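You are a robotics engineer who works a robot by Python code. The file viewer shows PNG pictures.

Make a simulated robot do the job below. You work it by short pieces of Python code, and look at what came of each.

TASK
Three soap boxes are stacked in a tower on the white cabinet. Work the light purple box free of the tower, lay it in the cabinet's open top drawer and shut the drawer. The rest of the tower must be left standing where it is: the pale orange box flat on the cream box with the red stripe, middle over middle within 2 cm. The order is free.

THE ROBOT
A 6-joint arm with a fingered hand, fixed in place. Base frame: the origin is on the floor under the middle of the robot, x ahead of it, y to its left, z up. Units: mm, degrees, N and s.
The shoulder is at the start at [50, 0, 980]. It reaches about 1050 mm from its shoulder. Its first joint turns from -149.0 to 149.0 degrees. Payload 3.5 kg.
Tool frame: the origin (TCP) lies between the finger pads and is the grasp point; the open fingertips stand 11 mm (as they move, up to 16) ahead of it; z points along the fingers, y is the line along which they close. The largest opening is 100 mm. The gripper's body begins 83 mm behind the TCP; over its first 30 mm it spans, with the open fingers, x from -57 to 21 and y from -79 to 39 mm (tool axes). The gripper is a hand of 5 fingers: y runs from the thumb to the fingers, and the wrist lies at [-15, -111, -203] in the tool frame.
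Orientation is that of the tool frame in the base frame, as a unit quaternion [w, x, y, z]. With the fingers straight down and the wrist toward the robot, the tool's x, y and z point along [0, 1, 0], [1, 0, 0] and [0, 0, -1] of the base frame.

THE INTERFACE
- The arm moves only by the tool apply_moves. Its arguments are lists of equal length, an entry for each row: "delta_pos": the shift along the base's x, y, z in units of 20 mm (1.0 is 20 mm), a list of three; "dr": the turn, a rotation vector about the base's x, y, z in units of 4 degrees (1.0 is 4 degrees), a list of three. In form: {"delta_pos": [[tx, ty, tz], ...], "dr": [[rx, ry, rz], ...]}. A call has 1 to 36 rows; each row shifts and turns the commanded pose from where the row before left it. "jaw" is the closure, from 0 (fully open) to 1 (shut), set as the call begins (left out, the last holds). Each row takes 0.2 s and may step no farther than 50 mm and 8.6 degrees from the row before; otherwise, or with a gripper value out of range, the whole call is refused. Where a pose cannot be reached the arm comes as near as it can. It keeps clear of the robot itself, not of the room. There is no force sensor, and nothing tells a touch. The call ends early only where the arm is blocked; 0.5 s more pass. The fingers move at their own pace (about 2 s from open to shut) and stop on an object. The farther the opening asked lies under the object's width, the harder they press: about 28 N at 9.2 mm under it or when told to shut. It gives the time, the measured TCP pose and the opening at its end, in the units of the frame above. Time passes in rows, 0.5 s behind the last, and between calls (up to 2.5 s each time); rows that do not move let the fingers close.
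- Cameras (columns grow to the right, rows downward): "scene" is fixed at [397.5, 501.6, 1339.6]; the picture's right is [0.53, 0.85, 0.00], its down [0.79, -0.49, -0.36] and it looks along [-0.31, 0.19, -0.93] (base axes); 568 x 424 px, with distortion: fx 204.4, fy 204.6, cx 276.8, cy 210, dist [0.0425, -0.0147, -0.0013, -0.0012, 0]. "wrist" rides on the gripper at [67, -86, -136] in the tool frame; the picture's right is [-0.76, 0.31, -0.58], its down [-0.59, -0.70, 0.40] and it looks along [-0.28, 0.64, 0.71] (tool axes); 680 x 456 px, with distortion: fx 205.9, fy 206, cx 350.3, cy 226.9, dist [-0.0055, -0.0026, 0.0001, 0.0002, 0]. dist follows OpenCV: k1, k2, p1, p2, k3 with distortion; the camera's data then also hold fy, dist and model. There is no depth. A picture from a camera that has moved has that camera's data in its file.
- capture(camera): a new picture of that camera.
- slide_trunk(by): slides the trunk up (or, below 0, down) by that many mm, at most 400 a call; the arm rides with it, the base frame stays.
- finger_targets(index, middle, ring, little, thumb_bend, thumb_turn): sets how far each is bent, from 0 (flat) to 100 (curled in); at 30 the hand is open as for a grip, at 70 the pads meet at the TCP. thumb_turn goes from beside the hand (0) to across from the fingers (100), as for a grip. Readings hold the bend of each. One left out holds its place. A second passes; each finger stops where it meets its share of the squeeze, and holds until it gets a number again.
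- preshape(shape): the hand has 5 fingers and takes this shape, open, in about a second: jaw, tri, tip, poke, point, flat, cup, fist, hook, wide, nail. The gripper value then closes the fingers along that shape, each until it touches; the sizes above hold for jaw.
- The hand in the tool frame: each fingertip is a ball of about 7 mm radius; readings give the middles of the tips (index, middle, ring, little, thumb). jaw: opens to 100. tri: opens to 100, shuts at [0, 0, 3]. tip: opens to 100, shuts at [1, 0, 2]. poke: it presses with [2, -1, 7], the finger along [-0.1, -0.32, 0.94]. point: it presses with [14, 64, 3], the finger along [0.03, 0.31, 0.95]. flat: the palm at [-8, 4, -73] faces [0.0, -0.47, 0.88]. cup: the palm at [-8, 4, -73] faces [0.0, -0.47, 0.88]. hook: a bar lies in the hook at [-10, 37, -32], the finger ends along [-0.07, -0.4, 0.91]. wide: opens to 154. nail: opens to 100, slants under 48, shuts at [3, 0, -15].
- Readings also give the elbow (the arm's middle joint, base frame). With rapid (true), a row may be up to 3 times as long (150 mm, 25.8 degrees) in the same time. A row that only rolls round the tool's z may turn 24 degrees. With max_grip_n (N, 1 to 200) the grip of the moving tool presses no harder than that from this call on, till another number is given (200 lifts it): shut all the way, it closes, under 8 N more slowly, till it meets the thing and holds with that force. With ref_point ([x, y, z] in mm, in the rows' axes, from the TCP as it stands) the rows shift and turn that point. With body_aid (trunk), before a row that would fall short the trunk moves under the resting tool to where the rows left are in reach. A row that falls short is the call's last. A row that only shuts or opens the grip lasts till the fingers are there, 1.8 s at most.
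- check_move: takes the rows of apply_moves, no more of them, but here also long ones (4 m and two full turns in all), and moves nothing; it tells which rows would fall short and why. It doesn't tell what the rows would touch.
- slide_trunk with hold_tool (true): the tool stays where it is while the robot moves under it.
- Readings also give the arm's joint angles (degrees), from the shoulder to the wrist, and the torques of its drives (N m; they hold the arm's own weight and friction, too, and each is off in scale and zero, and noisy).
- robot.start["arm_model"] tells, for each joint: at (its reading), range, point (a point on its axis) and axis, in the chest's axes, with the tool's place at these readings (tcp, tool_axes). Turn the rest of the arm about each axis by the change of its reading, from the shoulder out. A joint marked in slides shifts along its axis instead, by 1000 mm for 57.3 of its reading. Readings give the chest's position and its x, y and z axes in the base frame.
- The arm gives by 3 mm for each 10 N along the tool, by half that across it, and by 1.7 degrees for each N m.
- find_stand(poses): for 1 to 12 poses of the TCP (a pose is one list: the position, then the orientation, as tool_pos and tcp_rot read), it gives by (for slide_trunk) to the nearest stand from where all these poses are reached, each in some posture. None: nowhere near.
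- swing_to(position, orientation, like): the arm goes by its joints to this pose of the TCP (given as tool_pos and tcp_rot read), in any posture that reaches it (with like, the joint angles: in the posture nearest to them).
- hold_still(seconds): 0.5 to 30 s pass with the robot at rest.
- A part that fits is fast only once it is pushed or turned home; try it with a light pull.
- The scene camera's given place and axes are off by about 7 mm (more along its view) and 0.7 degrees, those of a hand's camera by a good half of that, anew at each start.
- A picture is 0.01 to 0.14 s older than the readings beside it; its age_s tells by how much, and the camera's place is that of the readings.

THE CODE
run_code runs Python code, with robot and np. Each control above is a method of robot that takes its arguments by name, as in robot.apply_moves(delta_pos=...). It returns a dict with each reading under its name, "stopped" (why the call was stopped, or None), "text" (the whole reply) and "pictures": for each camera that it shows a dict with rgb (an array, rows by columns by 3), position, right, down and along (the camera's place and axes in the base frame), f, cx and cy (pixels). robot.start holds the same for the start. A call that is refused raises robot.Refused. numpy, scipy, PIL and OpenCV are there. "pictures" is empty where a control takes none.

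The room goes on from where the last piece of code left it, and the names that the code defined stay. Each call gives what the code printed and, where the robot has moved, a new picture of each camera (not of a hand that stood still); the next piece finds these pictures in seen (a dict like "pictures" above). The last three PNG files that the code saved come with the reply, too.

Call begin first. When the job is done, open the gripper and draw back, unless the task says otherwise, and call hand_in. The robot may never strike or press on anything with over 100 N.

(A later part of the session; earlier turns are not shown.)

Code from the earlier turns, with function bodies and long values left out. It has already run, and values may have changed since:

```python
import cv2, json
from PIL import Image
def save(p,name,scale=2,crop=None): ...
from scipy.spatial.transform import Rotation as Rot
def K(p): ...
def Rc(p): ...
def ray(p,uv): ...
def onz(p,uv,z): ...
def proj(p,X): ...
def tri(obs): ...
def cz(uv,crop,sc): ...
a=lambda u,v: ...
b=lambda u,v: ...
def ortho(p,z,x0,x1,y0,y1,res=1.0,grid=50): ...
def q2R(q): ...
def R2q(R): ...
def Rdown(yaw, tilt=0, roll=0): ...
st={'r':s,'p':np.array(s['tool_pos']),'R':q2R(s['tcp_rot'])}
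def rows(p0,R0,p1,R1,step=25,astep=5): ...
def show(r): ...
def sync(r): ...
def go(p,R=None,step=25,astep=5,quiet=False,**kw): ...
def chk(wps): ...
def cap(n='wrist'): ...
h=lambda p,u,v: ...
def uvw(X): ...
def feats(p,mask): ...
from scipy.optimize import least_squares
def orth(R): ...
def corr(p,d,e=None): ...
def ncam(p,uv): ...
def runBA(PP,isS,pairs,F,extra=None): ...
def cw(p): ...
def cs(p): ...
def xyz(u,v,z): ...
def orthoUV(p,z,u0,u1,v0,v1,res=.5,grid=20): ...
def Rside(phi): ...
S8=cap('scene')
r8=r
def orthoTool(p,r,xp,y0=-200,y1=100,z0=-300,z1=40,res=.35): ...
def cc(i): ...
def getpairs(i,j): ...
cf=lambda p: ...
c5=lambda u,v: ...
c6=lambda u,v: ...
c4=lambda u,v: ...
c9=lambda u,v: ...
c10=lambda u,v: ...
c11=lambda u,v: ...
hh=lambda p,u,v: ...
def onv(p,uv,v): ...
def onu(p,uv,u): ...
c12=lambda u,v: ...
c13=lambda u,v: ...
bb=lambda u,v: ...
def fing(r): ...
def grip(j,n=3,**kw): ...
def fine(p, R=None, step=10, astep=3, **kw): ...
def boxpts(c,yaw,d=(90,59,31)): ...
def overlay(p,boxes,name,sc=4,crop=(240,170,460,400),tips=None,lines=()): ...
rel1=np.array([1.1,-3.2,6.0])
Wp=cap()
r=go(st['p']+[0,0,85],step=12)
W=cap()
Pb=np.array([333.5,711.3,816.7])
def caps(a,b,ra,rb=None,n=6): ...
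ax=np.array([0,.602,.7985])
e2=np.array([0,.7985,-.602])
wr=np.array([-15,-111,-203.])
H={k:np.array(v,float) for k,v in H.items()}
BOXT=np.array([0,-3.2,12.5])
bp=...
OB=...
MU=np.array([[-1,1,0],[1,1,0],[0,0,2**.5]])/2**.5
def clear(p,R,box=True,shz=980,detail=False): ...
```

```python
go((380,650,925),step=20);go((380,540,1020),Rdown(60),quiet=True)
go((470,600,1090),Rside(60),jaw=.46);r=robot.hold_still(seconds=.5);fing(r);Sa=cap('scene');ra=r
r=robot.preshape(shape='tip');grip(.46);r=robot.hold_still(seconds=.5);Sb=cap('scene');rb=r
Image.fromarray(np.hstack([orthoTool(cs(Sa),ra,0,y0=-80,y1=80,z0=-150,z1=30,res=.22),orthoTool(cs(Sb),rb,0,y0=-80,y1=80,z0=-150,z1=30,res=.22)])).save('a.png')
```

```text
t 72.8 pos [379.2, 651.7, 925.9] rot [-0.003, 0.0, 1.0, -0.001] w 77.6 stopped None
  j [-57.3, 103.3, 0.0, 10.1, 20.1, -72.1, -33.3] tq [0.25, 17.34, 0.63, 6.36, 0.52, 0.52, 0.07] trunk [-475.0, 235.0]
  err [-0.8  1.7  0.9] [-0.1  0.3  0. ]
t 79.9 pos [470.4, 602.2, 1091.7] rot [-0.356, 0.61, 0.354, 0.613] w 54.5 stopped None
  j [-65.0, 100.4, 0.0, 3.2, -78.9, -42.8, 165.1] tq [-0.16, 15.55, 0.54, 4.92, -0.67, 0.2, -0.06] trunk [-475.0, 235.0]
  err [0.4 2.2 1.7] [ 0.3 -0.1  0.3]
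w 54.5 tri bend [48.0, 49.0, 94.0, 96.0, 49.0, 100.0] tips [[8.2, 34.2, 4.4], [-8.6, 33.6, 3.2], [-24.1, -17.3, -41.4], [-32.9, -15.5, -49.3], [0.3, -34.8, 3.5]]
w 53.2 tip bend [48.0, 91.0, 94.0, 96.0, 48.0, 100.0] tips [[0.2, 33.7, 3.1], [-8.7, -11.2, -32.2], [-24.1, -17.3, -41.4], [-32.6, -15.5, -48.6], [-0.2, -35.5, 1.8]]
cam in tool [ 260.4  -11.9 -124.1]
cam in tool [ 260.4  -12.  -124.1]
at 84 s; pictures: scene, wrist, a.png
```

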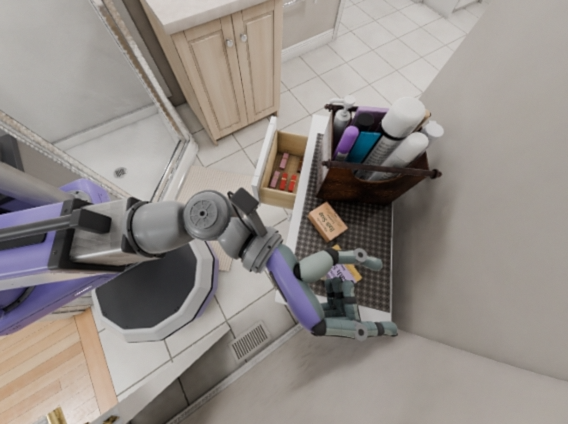

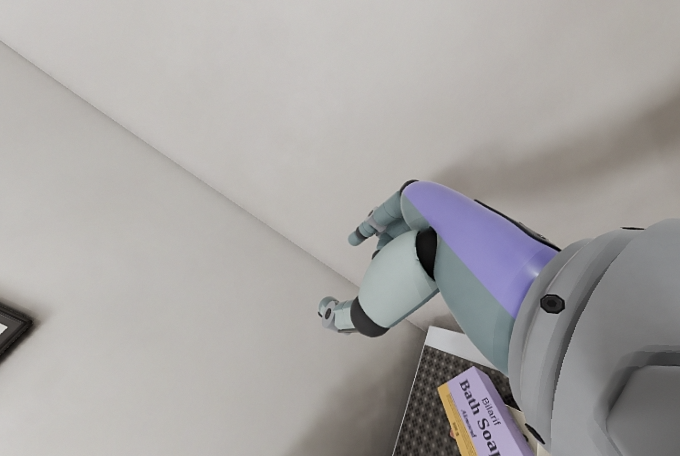

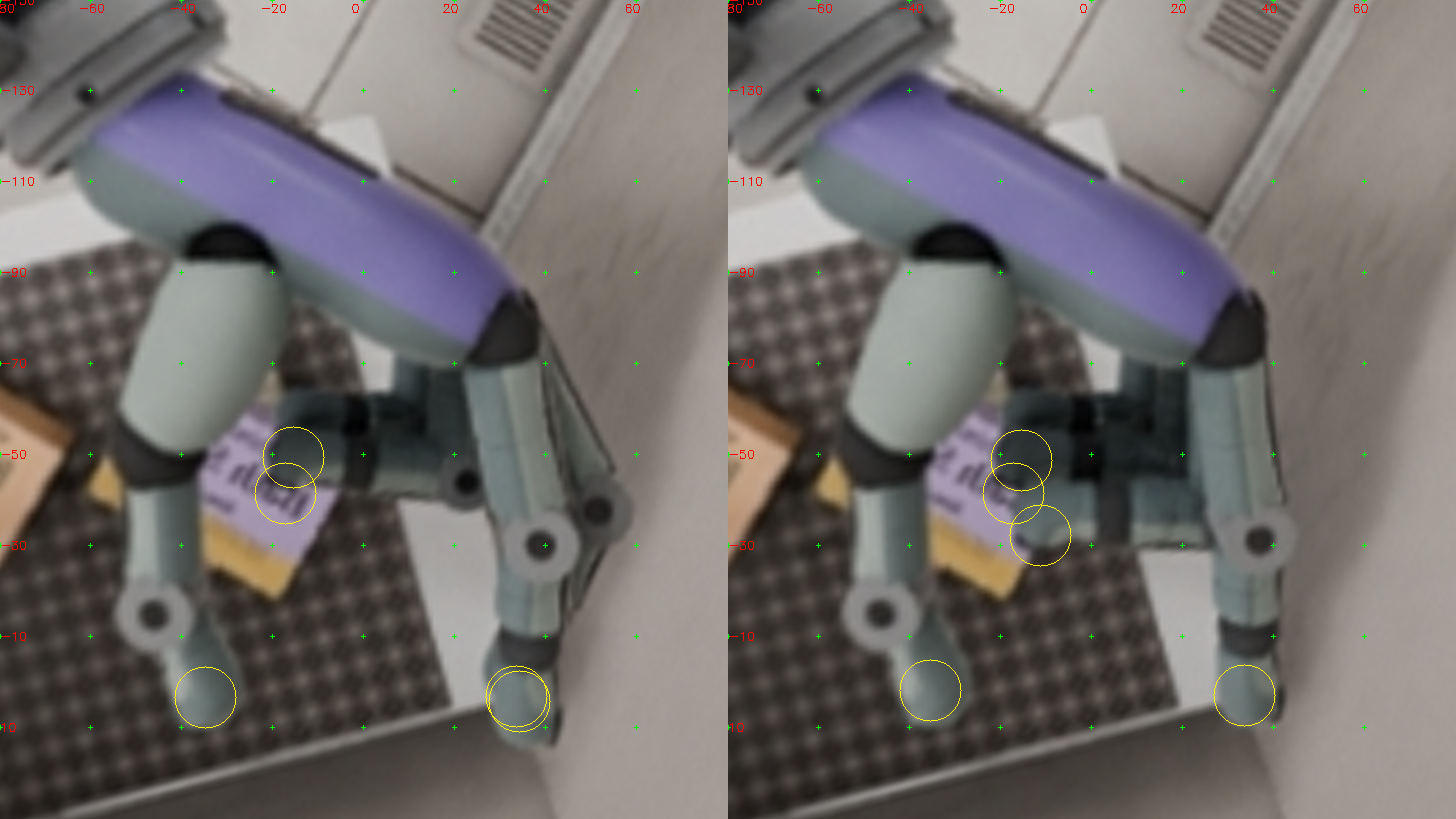

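```python
import heapq
H['fing']=np.array(caps((0,33,3.5),(3,37,-31),8,8.5)+caps((3,37,-31),(8,30,-75),8.5,9)+caps((-9,31,-78),(-9,32,-35),9)+caps((-9,32,-35),(-9,-11,-33),8))
H['ringlit']=np.array(sum([caps((x_,27,-75),(x_,26,-38),9)+caps((x_,26,-38),(x_*.8,-17,-42),8) for x_ in(-27,-45)],[]))
H['thumb']=np.array(caps((0,-37.5,2.5),(0,-48,-14),8,9)+caps((0,-48,-14),(0,-46,-48),9,10)+caps((0,-42,-55),(0,-30,-88),14,13))
H['palm']=np.array(sum([caps((x_,22,-84),(x_*.6-6,-45,-116),13,16,9)+caps((x_*.8-3,0,-98),(x_*.7-5,-25,-110),14,15,4) for x_ in(10,-7,-25,-44)],[]))
def plan(goal,start,box=True,u=468):
    cache={}
    def c(n):
        if n not in cache: cache[n]=clear(xyz(u,n[0],n[1]),Rdown(45,n[2]),box)
        return cache[n]
    pq=[(0,start,None)];prev={}
    while pq:
        d,n,pr=heapq.heappop(pq)
        if n in prev: continue
        prev[n]=pr
        if n==goal: break
        for dv in(-3,0,3):
          for dz in(-3,0):
            for dt in(-2,0,2):
                m=(n[0]+dv,n[1]+dz,n[2]+dt)
                if m in prev or m==n or not(584<=m[0]<=671 and goal[1]<=m[1] and 4<=m[2]<=20):continue
                cm=c(m)
                if cm<1: continue
                heapq.heappush(pq,(d+np.sqrt(dv*dv+dz*dz+(dt*2)**2)*(1+(14/cm)**4),m,n))
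    path=[];n=goal
    while n: path.append(n);n=prev[n]
    return path[::-1]
import time;t0=time.time()
path=plan((665,653,8),(593,719,10));print(time.time()-t0)
for n in path: print(n,clear(xyz(468,n[0],n[1]),Rdown(45,n[2]),detail=True)[:4])
```

```text
7.00414252281189
(593, 719, 10) [('thumb-fwall', 8.4), ('thumb-panel', 15.1), ('fing-slab', 16.1), ('ringlit-slab', 23.5)]
(596, 716, 10) [('thumb-fwall', 10.9), ('fing-slab', 14.4), ('thumb-panel', 18.1), ('ringlit-slab', 21.1)]
(599, 713, 10) [('fing-slab', 12.4), ('thumb-fwall', 13.4), ('ringlit-slab', 18.4), ('thumb-panel', 21.1)]
(599, 710, 10) [('thumb-fwall', 13.1), ('fing-slab', 13.3), ('ringlit-slab', 18.9), ('thumb-panel', 21.1)]
(599, 707, 10) [('thumb-fwall', 12.5), ('fing-slab', 14.5), ('ringlit-slab', 19.4), ('thumb-panel', 21.1)]
(599, 704, 8) [('fing-slab', 13.0), ('thumb-fwall', 13.3), ('ringlit-slab', 17.4), ('palm-slab', 19.9)]
(599, 701, 8) [('thumb-fwall', 13.1), ('fing-slab', 13.6), ('ringlit-slab', 17.7), ('palm-slab', 19.9)]
(599, 698, 8) [('thumb-fwall', 12.6), ('fing-slab', 14.2), ('ringlit-slab', 18.0), ('palm-slab', 19.9)]
(599, 695, 8) [('thumb-fwall', 12.5), ('fing-slab', 14.4), ('flange-panel', 17.4), ('ringlit-slab', 18.6)]
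(599, 692, 6) [('fing-slab', 12.6), ('thumb-fwall', 13.7), ('palm-slab', 17.0), ('ringlit-slab', 17.2)]
(599, 689, 6) [('thumb-fwall', 13.3), ('fing-slab', 13.7), ('flange-panel', 14.6), ('palm-slab', 17.3)]
(599, 686, 4) [('fing-slab', 13.4), ('flange-panel', 14.7), ('thumb-fwall', 14.8), ('palm-slab', 15.3)]
(602, 683, 4) [('flange-panel', 12.1), ('fing-slab', 13.4), ('palm-slab', 13.6), ('thumb-fwall', 17.7)]
(605, 683, 4) [('palm-slab', 10.9), ('fing-slab', 11.6), ('flange-panel', 13.0), ('ringlit-slab', 16.4)]
(608, 680, 4) [('palm-slab', 10.2), ('flange-panel', 11.8), ('fing-slab', 12.8), ('box-lipR', 15.8)]
(611, 677, 4) [('palm-slab', 10.1), ('flange-panel', 11.5), ('box-lipR', 12.8), ('fing-slab', 14.7)]
(614, 674, 4) [('box-lipR', 9.8), ('palm-slab', 10.9), ('flange-panel', 12.3), ('fing-slab', 17.1)]
(617, 674, 4) [('palm-slab', 9.5), ('box-lipR', 9.8), ('flange-panel', 15.0), ('fing-slab', 17.0)]
(620, 674, 6) [('box-lipR', 8.7), ('palm-slab', 9.0), ('flange-panel', 12.1), ('fing-slab', 16.2)]
(623, 674, 6) [('palm-slab', 8.0), ('box-lipR', 8.7), ('flange-panel', 13.8), ('fing-slab', 16.2)]
(626, 674, 8) [('palm-slab', 7.6), ('box-lipR', 7.7), ('flange-panel', 10.5), ('fing-slab', 15.4)]
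(629, 674, 8) [('palm-slab', 7.0), ('box-lipR', 7.7), ('flange-panel', 12.6), ('fing-slab', 15.4)]
(632, 674, 10) [('palm-slab', 6.7), ('box-lipR', 6.7), ('flange-panel', 9.7), ('fing-slab', 14.8)]
(635, 674, 12) [('box-lipR', 5.8), ('palm-slab', 6.5), ('flange-panel', 7.3), ('cam-panel', 11.2)]
(638, 674, 12) [('box-lipR', 5.8), ('palm-slab', 5.9), ('flange-panel', 10.2), ('cam-panel', 12.4)]
(641, 674, 14) [('box-lipR', 4.9), ('palm-slab', 6.2), ('cam-panel', 8.3), ('flange-panel', 8.5)]
(644, 674, 14) [('box-lipR', 4.9), ('palm-slab', 5.0), ('cam-panel', 10.1), ('flange-panel', 10.1)]
(647, 674, 14) [('palm-slab', 4.2), ('box-lipR', 4.9), ('flange-panel', 11.9), ('cam-panel', 12.2)]
(650, 674, 16) [('box-lipR', 4.1), ('palm-slab', 4.6), ('flange-panel', 8.0), ('cam-panel', 9.0)]
(653, 674, 16) [('box-lipR', 4.1), ('palm-slab', 4.3), ('flange-panel', 9.7), ('cam-panel', 10.1)]
(656, 671, 16) [('box-lipR', 3.5), ('palm-slab', 5.7), ('cam-panel', 7.7), ('flange-panel', 9.2)]
(659, 668, 16) [('cam-panel', 6.2), ('box-lipR', 6.3), ('palm-slab', 6.4), ('flange-panel', 8.6)]
(662, 665, 14) [('palm-slab', 6.3), ('box-lipR', 7.1), ('fing-bwall', 9.1), ('thumb-lipR', 11.5)]
(665, 662, 12) [('fing-bwall', 6.0), ('palm-slab', 6.6), ('box-lipR', 8.3), ('thumb-lipR', 9.8)]
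(665, 659, 10) [('fing-bwall', 5.9), ('box-lipR', 7.3), ('palm-slab', 7.9), ('thumb-lipR', 8.0)]
(665, 656, 8) [('fing-bwall', 5.8), ('thumb-lipR', 6.3), ('box-lipR', 6.4), ('palm-slab', 8.2)]
(665, 653, 8) [('thumb-lipR', 3.3), ('box-floor', 5.7), ('box-lipR', 5.7), ('fing-bwall', 5.8)]
at 84 s; pictures: none, as the robot has not moved
```

```python
r=robot.finger_targets(index=40,thumb_bend=55);r=robot.hold_still(seconds=.5);fing(r);Sa=cap('scene');ra=r
r=robot.finger_targets(index=35,thumb_bend=60);r=robot.hold_still(seconds=.5);fing(r);Sb=cap('scene');rb=r
Image.fromarray(np.hstack([orthoTool(cs(Sa),ra,0,y0=-80,y1=80,z0=-150,z1=30,res=.22),orthoTool(cs(Sb),rb,0,y0=-80,y1=80,z0=-150,z1=30,res=.22)])).save('a.png')
```

```text
w 56.5 fingers bend [40.0, 91.0, 94.0, 96.0, 48.0, 100.0] tips [[6.0, 44.5, 3.4], [-8.7, -11.2, -32.2], [-24.1, -17.3, -41.4], [-32.6, -15.5, -48.6], [1.2, -26.8, 3.0]]
w 54.1 fingers bend [35.0, 91.0, 94.0, 96.0, 48.0, 100.0] tips [[6.9, 50.0, 2.1], [-8.7, -11.2, -32.2], [-24.1, -17.3, -41.4], [-32.6, -15.5, -48.6], [1.7, -19.3, 1.8]]
cam in tool [ 260.4  -12.  -124.2]
cam in tool [ 260.4  -12.  -124.2]
at 87 s; pictures: scene, wrist, a.png
```

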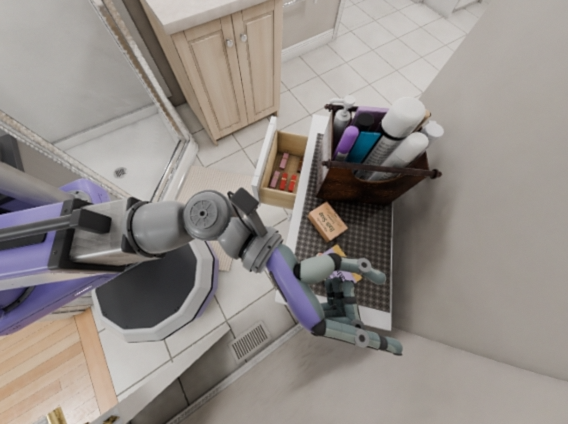

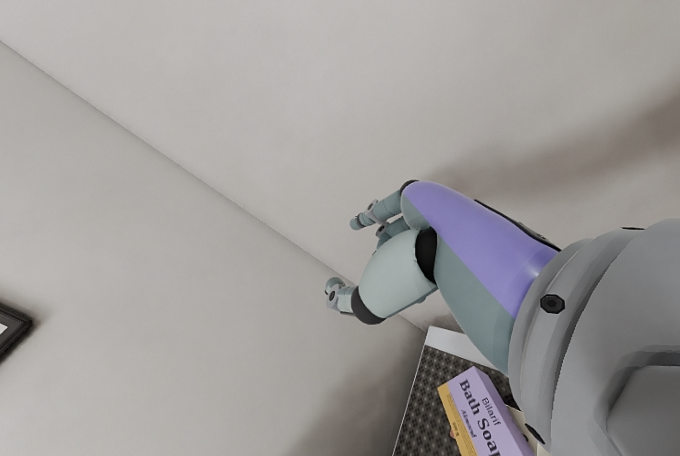

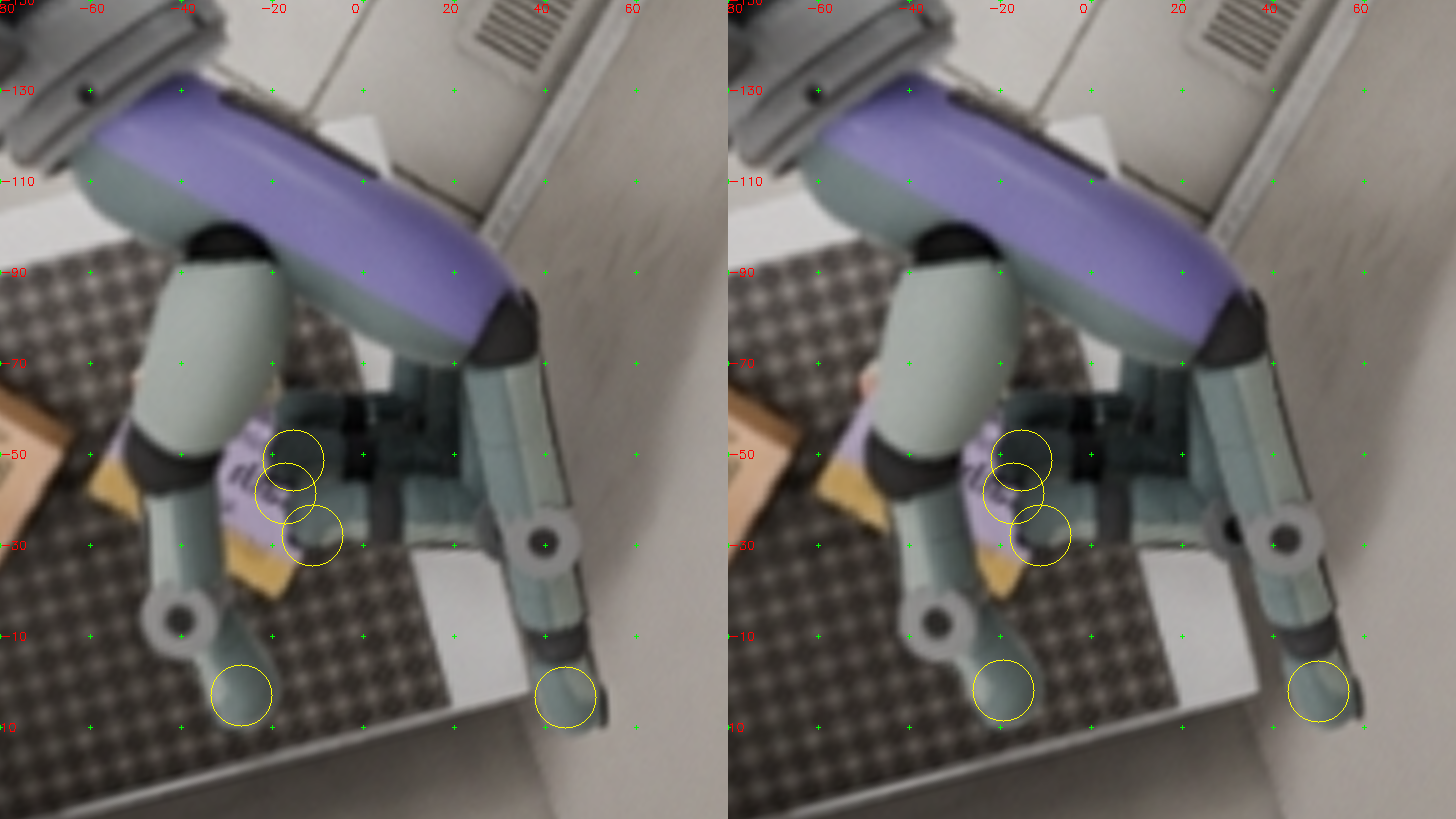

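```python
robot.preshape(shape='tip');grip(.15)
go((380,540,1020),Rdown(60),quiet=True);go((441,647,930),Rdown(90))
fine((441,647,885));r=fine((441,647,858),step=6);fing(r)
W=cap();overlay(cw(W),[boxpts([441,650.3,847.7],0)],'a.png',tips=r)
```

```text
w 91.5 tip bend [37.0, 91.0, 94.0, 96.0, 36.0, 98.0] tips [[0.1, 48.7, 1.0], [-8.4, -12.4, -32.5], [-24.1, -17.3, -41.4], [-32.6, -15.5, -48.6], [-0.3, -50.0, 2.6]]
t 96.4 pos [441.6, 646.8, 930.8] rot [0.001, -0.001, 1.0, 0.0] w 92.0 stopped None
  j [-52.8, 103.1, 0.0, 11.9, 22.3, -73.2, -38.0] tq [-0.03, 18.16, 0.29, 6.63, 0.54, 0.65, 0.1] trunk [-475.0, 235.0]
  err [ 0.6 -0.2  0.8] [-0.  -0.1  0.1]
t 98.5 pos [440.2, 644.8, 885.4] rot [0.001, 0.0, 1.0, 0.0] w 92.0 stopped None
  j [-52.8, 99.3, 0.0, 11.3, 22.8, -69.8, -39.5] tq [0.58, 18.65, 0.5, 4.74, 0.65, 0.47, 0.05] trunk [-475.0, 235.0]
  err [-0.8 -2.2  0.4] uv [144.7 767.2 885.4]
t 100.6 pos [441.2, 645.8, 856.1] rot [0.001, 0.0, 1.0, 0.0] w 92.0 stopped None
  j [-52.8, 96.9, 0.0, 11.2, 23.2, -67.5, -40.5] tq [0.38, 18.46, 0.44, 2.87, 0.65, 0.53, 0.03] trunk [-475.0, 235.0]
  err [ 0.2 -1.2 -1.9] uv [144.7 768.6 856.1]
w 92.0 tip bend [37.0, 91.0, 94.0, 96.0, 36.0, 98.0] tips [[0.1, 48.7, 1.0], [-9.1, -10.9, -32.4], [-24.1, -17.3, -41.4], [-32.6, -15.5, -48.6], [-0.3, -50.0, 2.6]]
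at 101 s; pictures: scene, wrist, a.png
```

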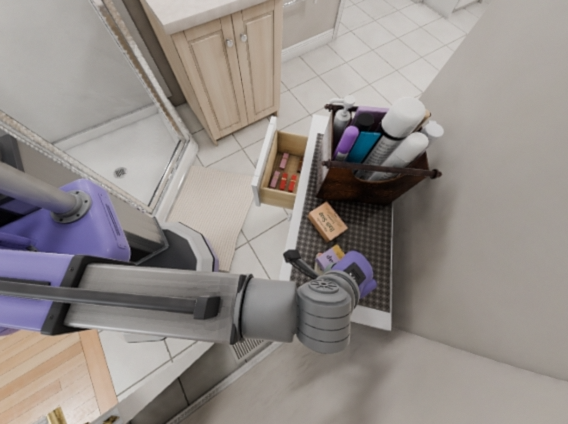

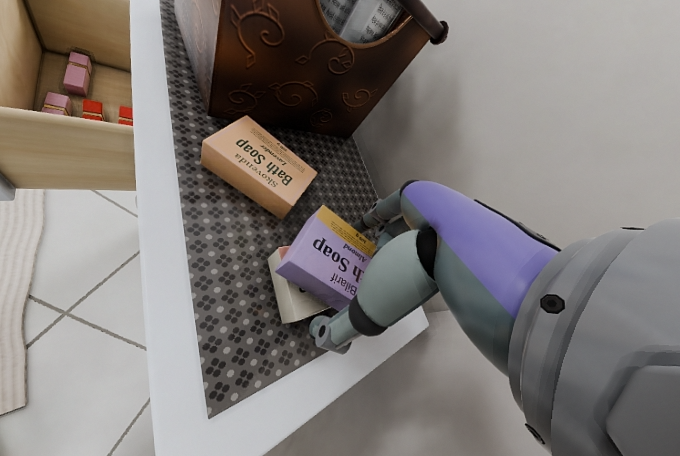

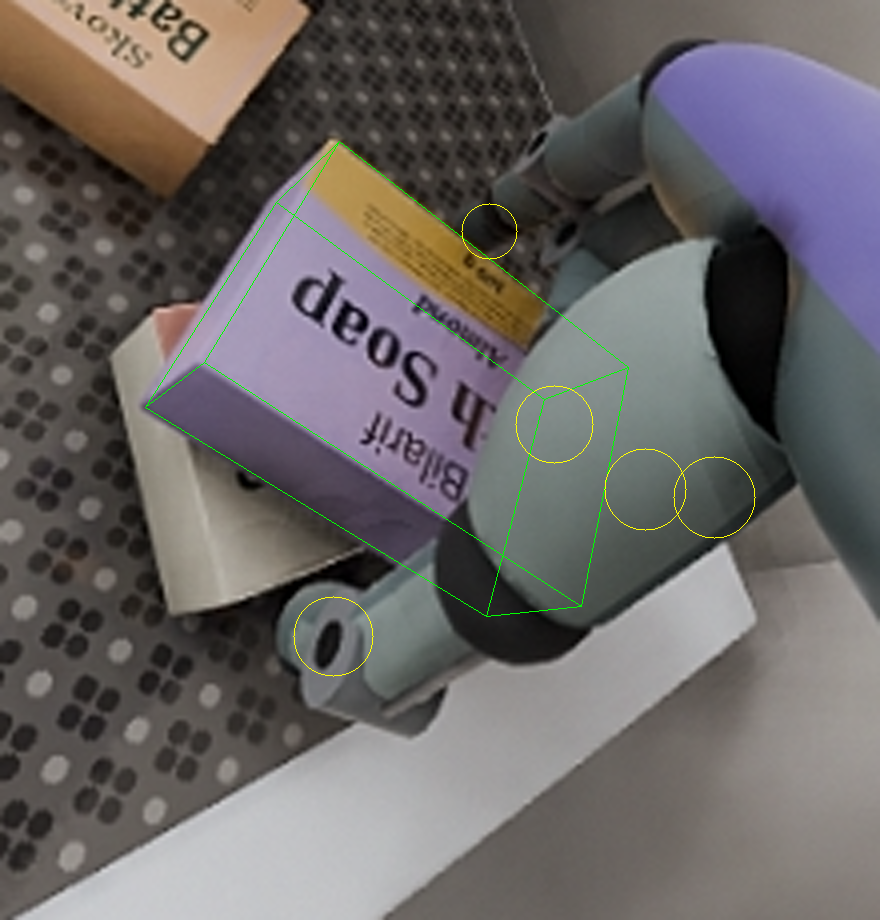

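```python
go(st['p']+[-.7,.5,1.5])
r=grip(1.0,n=6,max_grip_n=12);show(r);rG2=r;WG2=cap()
r=go(st['p']+[0,0,12],step=4);Wa=cap();ra=r
r=robot.hold_still(seconds=8);fing(r);Wb=cap()
rel2=q2R(rG2['tcp_rot']).T@(np.array([440.5,650.3,847.7])-rG2['tool_pos']);print(rel2)
overlay(cw(WG2),[boxpts([440.5,650.3,847.7],0)],'a.png',tips=rG2)
overlay(cw(Wa),[boxpts(ra['tool_pos']+q2R(ra['tcp_rot'])@rel2,0)],'b.png')
overlay(cw(Wb),[boxpts(r['tool_pos']+q2R(r['tcp_rot'])@rel2,0)],'c.png')
```

```text
t 103.2 pos [440.5, 646.0, 858.9] rot [0.001, 0.0, 1.0, 0.0] w 92.0 stopped None
  j [-52.8, 97.0, 0.0, 11.2, 23.1, -67.7, -40.5] tq [0.46, 18.91, 0.49, 3.7, 0.61, 0.43, 0.09] trunk [-475.0, 235.0]
  err [ 0.2 -1.5 -0.6] [-0.  -0.1  0. ]
w 57.9 tip bend [47.0, 100.0, 100.0, 100.0, 48.0, 100.0] tips [[1.2, 34.2, 4.0], [-8.3, -15.9, -47.5], [-23.0, -20.1, -54.1], [-32.6, -16.9, -62.0], [-0.6, -36.1, 3.1]]
t 107.7 pos [440.3, 646.3, 859.2] rot [0.001, 0.0, 1.0, -0.001] w 57.9 stopped None
  j [-52.8, 97.1, 0.0, 11.2, 23.1, -67.8, -40.4] tq [1.01, 17.46, 0.48, 2.44, 0.41, 0.22, 0.02] trunk [-475.0, 235.0]
t 108.7 pos [440.9, 646.6, 869.2] rot [0.001, 0.0, 1.0, -0.001] w 57.8 stopped None
  j [-52.8, 98.0, 0.0, 11.3, 23.0, -68.6, -40.1] tq [0.38, 19.4, 0.61, 4.16, 0.72, 0.63, 0.07] trunk [-475.0, 235.0]
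  err [ 0.6 -0.9 -2.3] [-0.1 -0.1  0. ]
w 57.4 tip bend [47.0, 100.0, 100.0, 100.0, 48.0, 100.0] tips [[-0.8, 32.9, 4.2], [-7.7, -16.3, -48.7], [-23.5, -20.3, -55.6], [-32.5, -17.0, -63.0], [0.2, -37.2, 2.8]]
[-0.2  4.  11.5]
at 117 s; pictures: scene, wrist, a.png, b.png, c.png
```

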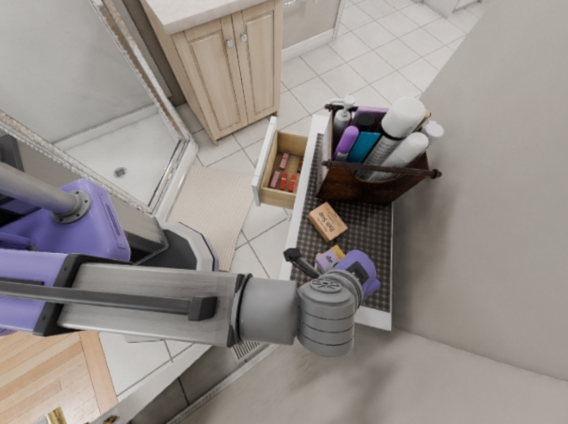

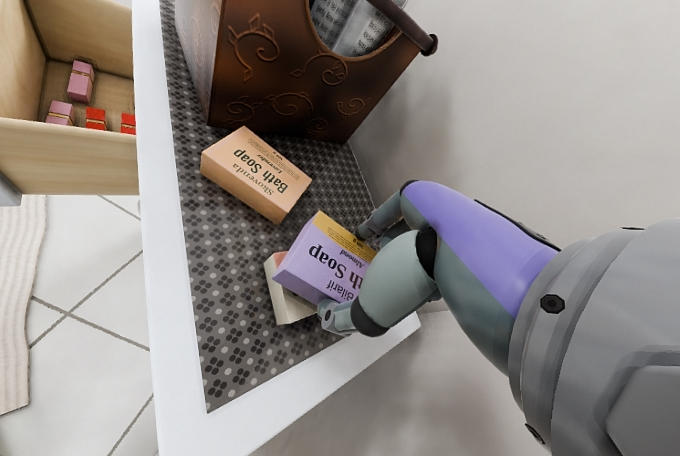

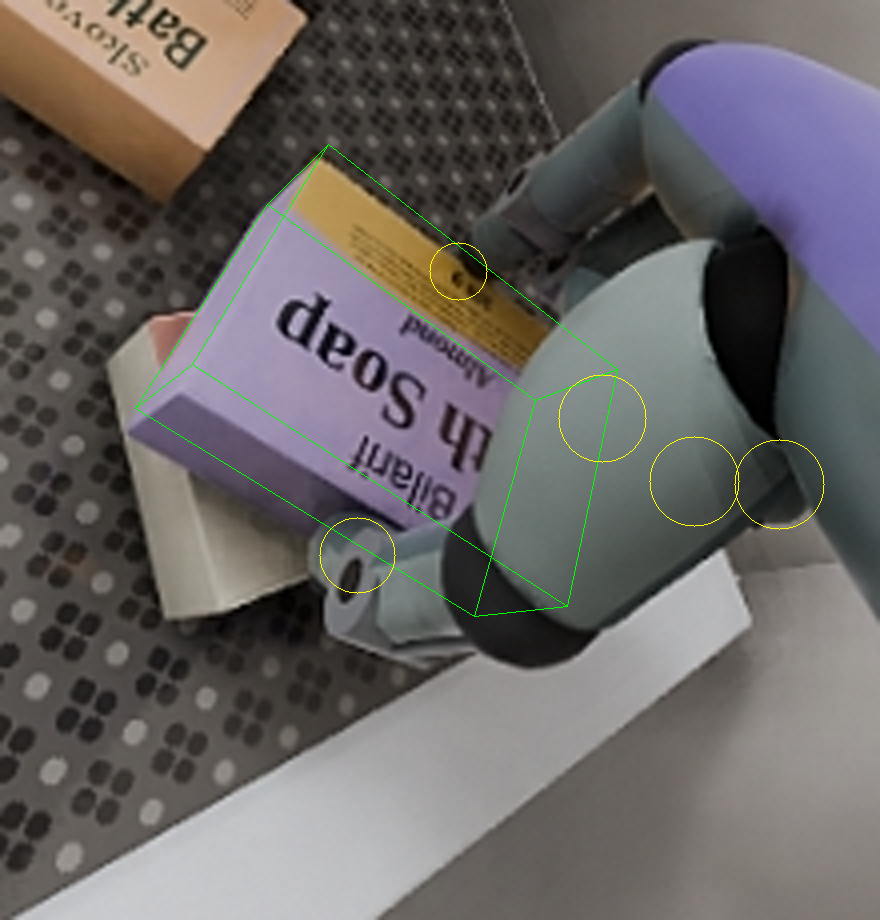

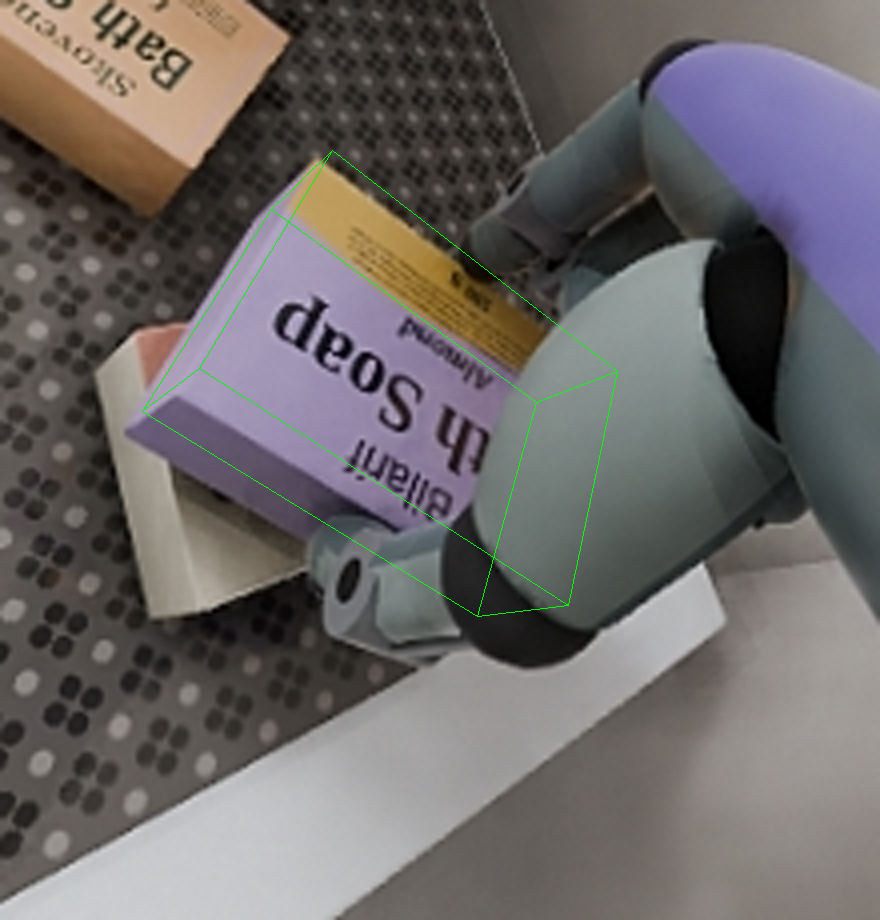

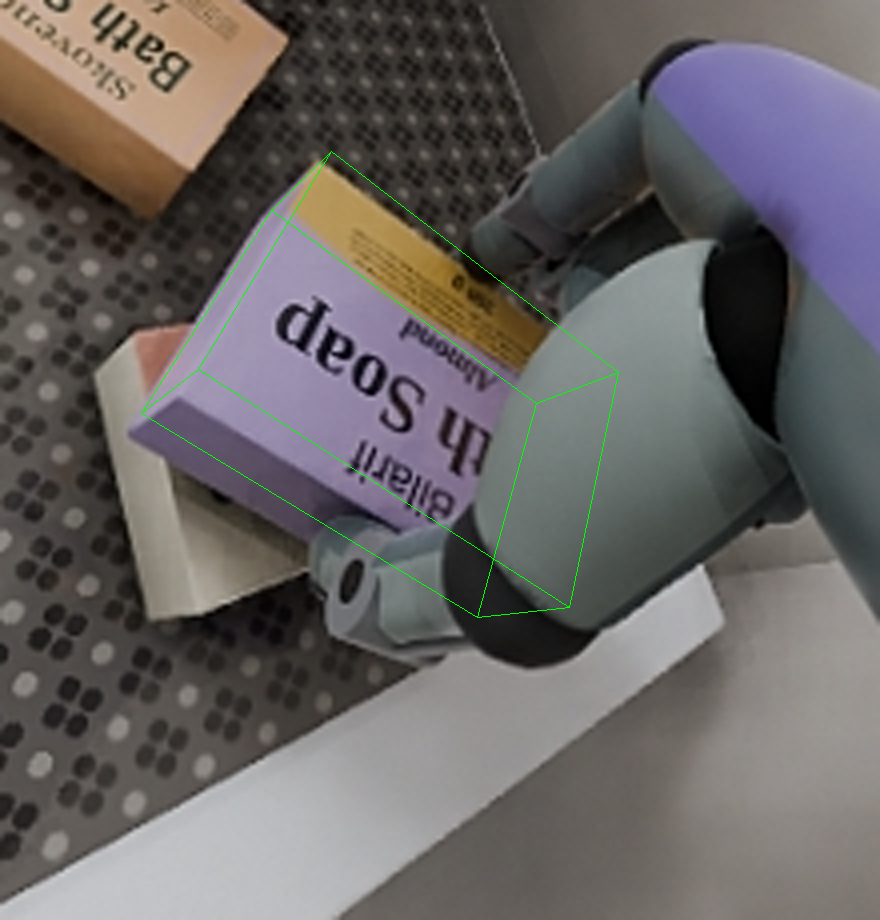

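```python
from scipy.ndimage import map_coordinates, gaussian_filter
D=np.array([90,59,31.])/2
def campose_tool(p,r):
    R=q2R(r['tcp_rot']);q=dict(p);q['position']=R.T@(p['position']-r['tool_pos'])
    for k in('right','down','along'):q[k]=R.T@p[k]
    return q
def bpose(x): return Rot.from_rotvec(np.radians(x[3:])).as_matrix(),x[:3]
# visible edges of held box in tool axes (corner signs, range)
EDG=[((1,1,-1),(-1,1,-1),.03,.33),((1,1,-1),(-1,1,-1),.68,.78),((1,-1,-1),(-1,-1,-1),.03,.4),((1,-1,1),(-1,-1,1),.03,.42),((1,-1,1),(1,1,1),.05,.95),((1,-1,-1),(1,-1,1),.15,.85),((1,1,-1),(1,1,1),.15,.85),((1,1,-1),(1,-1,-1),.03,.25)]
def fitbox(pt,x0,EDG=EDG,rng=(3,2,1.2,1)):
    lab=cv2.cvtColor(pt['rgb'],cv2.COLOR_RGB2LAB).astype(float);x=np.array(x0,float)
    for w in rng:
        R,t=bpose(x);obs=[]
        for a_,b_,t0,t1 in EDG:
            A_,B_=np.array(a_)*D,np.array(b_)*D;n=max(3,int(np.linalg.norm(A_-B_)*(t1-t0)/2))
            for s_ in np.linspace(t0,t1,n):
                Xb=A_+(B_-A_)*s_;q=proj(pt,np.array([Xb,Xb+(B_-A_)*.01])@R.T+t);tg=q[1]-q[0];tg/=np.linalg.norm(tg);nn=np.array([-tg[1],tg[0]])
                ds=np.arange(-w,w+.01,.1);g=0
                for k in(-1,0,1):
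                    P_=q[0]+tg*k+ds[:,None]*nn
                    f=lambda P:np.stack([map_coordinates(lab[...,c],[P[:,1],P[:,0]],order=1) for c in range(3)],1)
                    g=g+f(P_+nn*.6)-f(P_-nn*.6)
                g=np.linalg.norm(g*[1,2,2],axis=1);i=g.argmax()
                if 0<i<len(ds)-1: obs.append((Xb,q[0]+ds[i]*nn,nn))
        XB,Q,N=map(np.array,zip(*obs))
        def f(x):
            R,t=bpose(x);return np.r_[((proj(pt,XB@R.T+t)-Q)*N).sum(1),(x-x0)*.03]
        rr=least_squares(f,x,loss='soft_l1',f_scale=.3);x=rr.x
    return x,np.sqrt(np.mean(rr.fun**2)),len(obs)
CT=campose_tool(cw(Wb),r)
def held(W,x0):
    pt=dict(CT);pt['rgb']=W['rgb'];x,e,n=fitbox(pt,x0);print('held',x,'rms %.2f'%e,n);return x,pt
for W_ in (Wa,Wb): xb,pt=held(W_,np.array([0,-1.5,11.5,0,0,0]))
R_,t_=bpose(xb);overlay(pt,[boxpts(t_,R_)],'a.png',sc=6,crop=(260,195,400,330))
```

```text
held [ 1.9 -2.2  8.2 -0.5  0.2 -1. ] rms 0.16 97
held [ 1.2 -2.1  8.2 -0.7 -0.3 -0.9] rms 0.14 97
at 117 s; pictures: a.png
```

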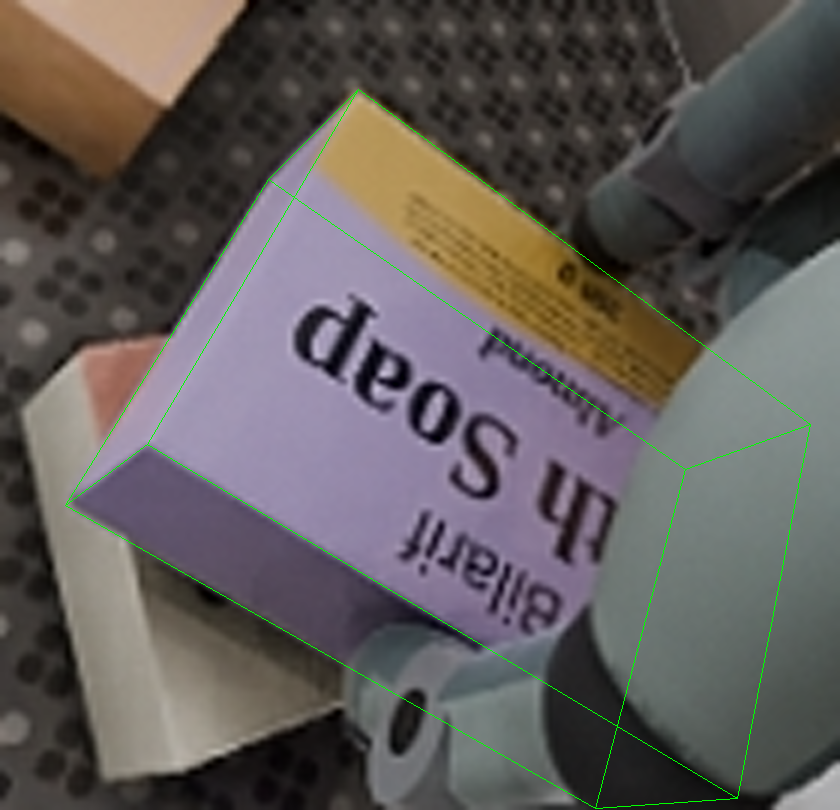

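```python
D=np.array([90,60,31.])/2
xb,pt=held(Wb,np.array([0,-1.5,11.5,0,0,0]))
BOXT=np.array([0,-1.5,11.3])
bp=np.array([[a_,b_,c_,0] for a_ in np.linspace(-45,45,7) for b_ in np.linspace(-30,30,21) for c_ in np.linspace(-15.5,15.5,7) if abs(b_)==30 or abs(c_)==15.5]);bp[:,:3]+=BOXT
path=plan((665,653,8),(596,719,10))
for n in path: print(n,clear(xyz(468,n[0],n[1]),Rdown(45,n[2]),detail=True)[:3])
w2=[((441,647,930),Rdown(90)),(xyz(290,580,940),Rdown(65)),(xyz(468,570,900),Rdown(45,8)),(xyz(468,575,835),Rdown(45,8))]
chk(w2+[(xyz(468,n[0],n[1]),Rdown(45,n[2])) for n in path[::4]+path[-1:]])
go(*w2[0],step=10,quiet=True);go(*w2[1],step=15,astep=3,quiet=True);go(*w2[2],step=15,astep=3,quiet=True);r=fine(*w2[3]);fing(r)
W=cap();xb,pt=held(W,xb)
```

```text
held [ 1.  -1.  10.1 -0.4 -0.3 -0.9] rms 0.16 99
(596, 719, 10) [('thumb-fwall', 11.3), ('fing-slab', 13.3), ('thumb-panel', 18.1)]
(599, 716, 10) [('fing-slab', 11.8), ('thumb-fwall', 13.9), ('ringlit-slab', 18.2)]
(599, 713, 10) [('fing-slab', 12.4), ('thumb-fwall', 13.4), ('ringlit-slab', 18.4)]
(599, 710, 10) [('thumb-fwall', 13.1), ('fing-slab', 13.3), ('ringlit-slab', 18.9)]
(599, 707, 10) [('thumb-fwall', 12.5), ('fing-slab', 14.5), ('ringlit-slab', 19.4)]
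(599, 704, 8) [('fing-slab', 13.0), ('thumb-fwall', 13.3), ('ringlit-slab', 17.4)]
(599, 701, 8) [('thumb-fwall', 13.1), ('fing-slab', 13.6), ('ringlit-slab', 17.7)]
(599, 698, 8) [('thumb-fwall', 12.6), ('fing-slab', 14.2), ('ringlit-slab', 18.0)]
(599, 695, 8) [('thumb-fwall', 12.5), ('fing-slab', 14.4), ('flange-panel', 17.4)]
(599, 692, 6) [('fing-slab', 12.6), ('thumb-fwall', 13.7), ('palm-slab', 17.0)]
(599, 689, 6) [('thumb-fwall', 13.3), ('fing-slab', 13.7), ('flange-panel', 14.6)]
(599, 686, 4) [('fing-slab', 13.4), ('flange-panel', 14.7), ('thumb-fwall', 14.8)]
(602, 683, 4) [('flange-panel', 12.1), ('fing-slab', 13.4), ('palm-slab', 13.6)]
(605, 683, 4) [('palm-slab', 10.9), ('fing-slab', 11.6), ('flange-panel', 13.0)]
(608, 680, 4) [('palm-slab', 10.2), ('flange-panel', 11.8), ('fing-slab', 12.8)]
(611, 677, 4) [('palm-slab', 10.1), ('flange-panel', 11.5), ('box-lipR', 14.1)]
(614, 674, 4) [('palm-slab', 10.9), ('box-lipR', 11.1), ('flange-panel', 12.3)]
(617, 674, 6) [('box-lipR', 10.1), ('flange-panel', 10.4), ('palm-slab', 10.4)]
(620, 674, 6) [('palm-slab', 9.0), ('box-lipR', 10.1), ('flange-panel', 12.1)]
(623, 674, 8) [('flange-panel', 8.7), ('palm-slab', 8.7), ('box-lipR', 9.1)]
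(626, 674, 8) [('palm-slab', 7.6), ('box-lipR', 9.1), ('flange-panel', 10.5)]
(629, 674, 10) [('flange-panel', 7.3), ('palm-slab', 7.3), ('box-lipR', 8.1)]
(632, 674, 10) [('palm-slab', 6.7), ('box-lipR', 8.1), ('flange-panel', 9.7)]
(635, 674, 12) [('palm-slab', 6.5), ('box-lipR', 7.2), ('flange-panel', 7.3)]
(638, 674, 12) [('palm-slab', 5.9), ('box-lipR', 7.2), ('flange-panel', 10.2)]
(641, 674, 14) [('palm-slab', 6.2), ('box-lipR', 6.4), ('cam-panel', 8.3)]
(644, 674, 14) [('palm-slab', 5.0), ('box-lipR', 6.4), ('cam-panel', 10.1)]
(647, 674, 16) [('palm-slab', 5.3), ('box-lipR', 5.6), ('flange-panel', 6.1)]
(650, 674, 16) [('palm-slab', 4.6), ('box-lipR', 5.6), ('flange-panel', 8.0)]
(653, 674, 16) [('palm-slab', 4.3), ('box-lipR', 5.7), ('flange-panel', 9.7)]
(656, 671, 16) [('box-lipR', 4.8), ('palm-slab', 5.7), ('cam-panel', 7.7)]
(659, 668, 16) [('cam-panel', 6.2), ('palm-slab', 6.4), ('box-lipR', 7.1)]
(662, 665, 14) [('palm-slab', 6.3), ('box-lipR', 8.0), ('fing-bwall', 9.1)]
(662, 662, 12) [('box-lipR', 6.7), ('palm-slab', 7.7), ('fing-bwall', 9.0)]
(665, 659, 10) [('fing-bwall', 5.9), ('palm-slab', 7.9), ('thumb-lipR', 8.0)]
(665, 656, 8) [('fing-bwall', 5.8), ('thumb-lipR', 6.3), ('box-lipR', 7.2)]
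(665, 653, 8) [('thumb-lipR', 3.3), ('fing-bwall', 5.8), ('box-floor', 7.1)]
every row is in reach
fingertips at the last pose, as now bent (base frame): [[163.0, 824.0, 652.0], [129.0, 779.0, 698.0], [137.0, 765.0, 703.0], [144.0, 760.0, 711.0], [114.0, 775.0, 643.0]]
t 128.0 pos [75.4, 738.3, 835.4] rot [0.024, 0.38, 0.922, 0.066] w 57.4 stopped None
  j [-95.4, 93.9, 0.0, 8.6, -36.3, -65.9, 57.3] tq [0.42, 18.51, 0.52, 1.47, -0.64, 0.49, 0.04] trunk [-475.0, 235.0]
  err [-0.3  0.8  0.4] uv [468.7 575.4 835.4]
w 57.4 tip bend [47.0, 100.0, 100.0, 100.0, 48.0, 100.0] tips [[-0.8, 32.9, 4.2], [-7.7, -16.3, -48.7], [-23.5, -20.3, -55.6], [-32.5, -17.0, -63.0], [0.2, -37.2, 2.8]]
held [ 0.9 -0.3 11.7 -0.8 -0.2 -0.7] rms 0.16 99
at 128 s; pictures: scene, wrist
```

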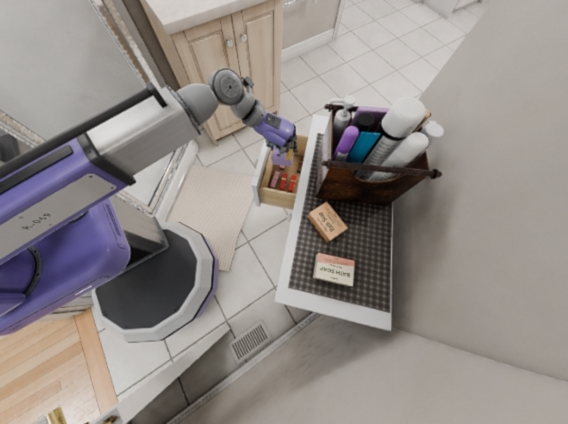

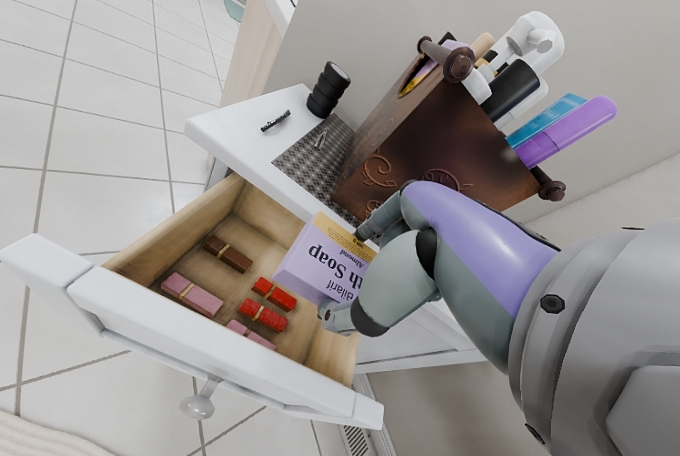

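```python
def slip(Wa,Wb):
    f=lambda W:cv2.cvtColor(W['rgb'],cv2.COLOR_RGB2GRAY).astype(np.float32)
    A_=f(Wa)[243:275,305:350];res=cv2.matchTemplate(cv2.resize(f(Wb)[235:283,297:358],None,fx=8,fy=8,interpolation=cv2.INTER_CUBIC),cv2.resize(A_,None,fx=8,fy=8,interpolation=cv2.INTER_CUBIC),cv2.TM_CCOEFF_NORMED)
    _,m,_,l=cv2.minMaxLoc(res);print('slip px',np.array(l)/8-8,'score %.2f'%m)
LN=[((360,642,780),(656,642,780)),((360,642,798),(656,642,798)),((376,712,615),(610,712,615)),((376,712,730),(610,712,730)),((376,712,615),(376,712,730)),((610,712,615),(610,712,730)),((610,525,615),(610,712,615)),((376,525,615),(376,712,615)),
 ((433.4,626.5,634),(504,629.8,634)),((528,644,634),(600,647,634)),((354,513,772.6),(635,513,772.6))]
LN=[(xyz(*a_),xyz(*b_)) for a_,b_ in LN]
def look(name='a.png',box=True,crop=(130,90,500,430),sc=3):
    r=robot.hold_still(seconds=.5);W=cap();R=q2R(r['tcp_rot']);p=np.array(r['tool_pos'])
    print('uv',uvw(p),'tilt %.1f'%np.degrees(np.arcsin(R[2,1])),'tq',r['joint torques'],'w',r['width']);print(' ',clear(p,R,box,detail=True)[:5])
    if box: slip(Wb,W)
    overlay(cw(W),[boxpts(p+R@BOXT,R,(90,60,31))] if box else [],name,sc=sc,crop=crop,lines=LN);return W,r
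def gv(v,z,th,u=468,step=8,**kw): return go(xyz(u,v,z),Rdown(45,th),step=step,astep=1.5,quiet=True,**kw)
slip(Wb,W)
gv(583,780,8);gv(588,742,9);look('a.png')
gv(597,719,10);W14,r14=look('b.png')
```

```text
slip px [-0.1  0. ] score 0.99
uv [468.7 589.  741.9] tilt 8.7 tq [0.52, 18.88, 0.46, -2.36, -0.68, 0.44, 0.08] w 57.4
  [('fing-slab', 12.7), ('thumb-fwall', 14.3), ('thumb-panel', 14.3), ('ringlit-slab', 23.8), ('box-fwall', 33.4)]
slip px [-0.2  0. ] score 0.99
uv [467.6 597.7 718.6] tilt 9.9 tq [0.37, 18.57, 0.56, -3.19, -0.69, 0.42, 0.06] w 57.4
  [('fing-slab', 11.8), ('thumb-fwall', 13.1), ('ringlit-slab', 18.8), ('thumb-panel', 19.9), ('palm-slab', 24.6)]
slip px [-0.2  0. ] score 0.99
at 134 s; pictures: scene, wrist, a.png, b.png
```

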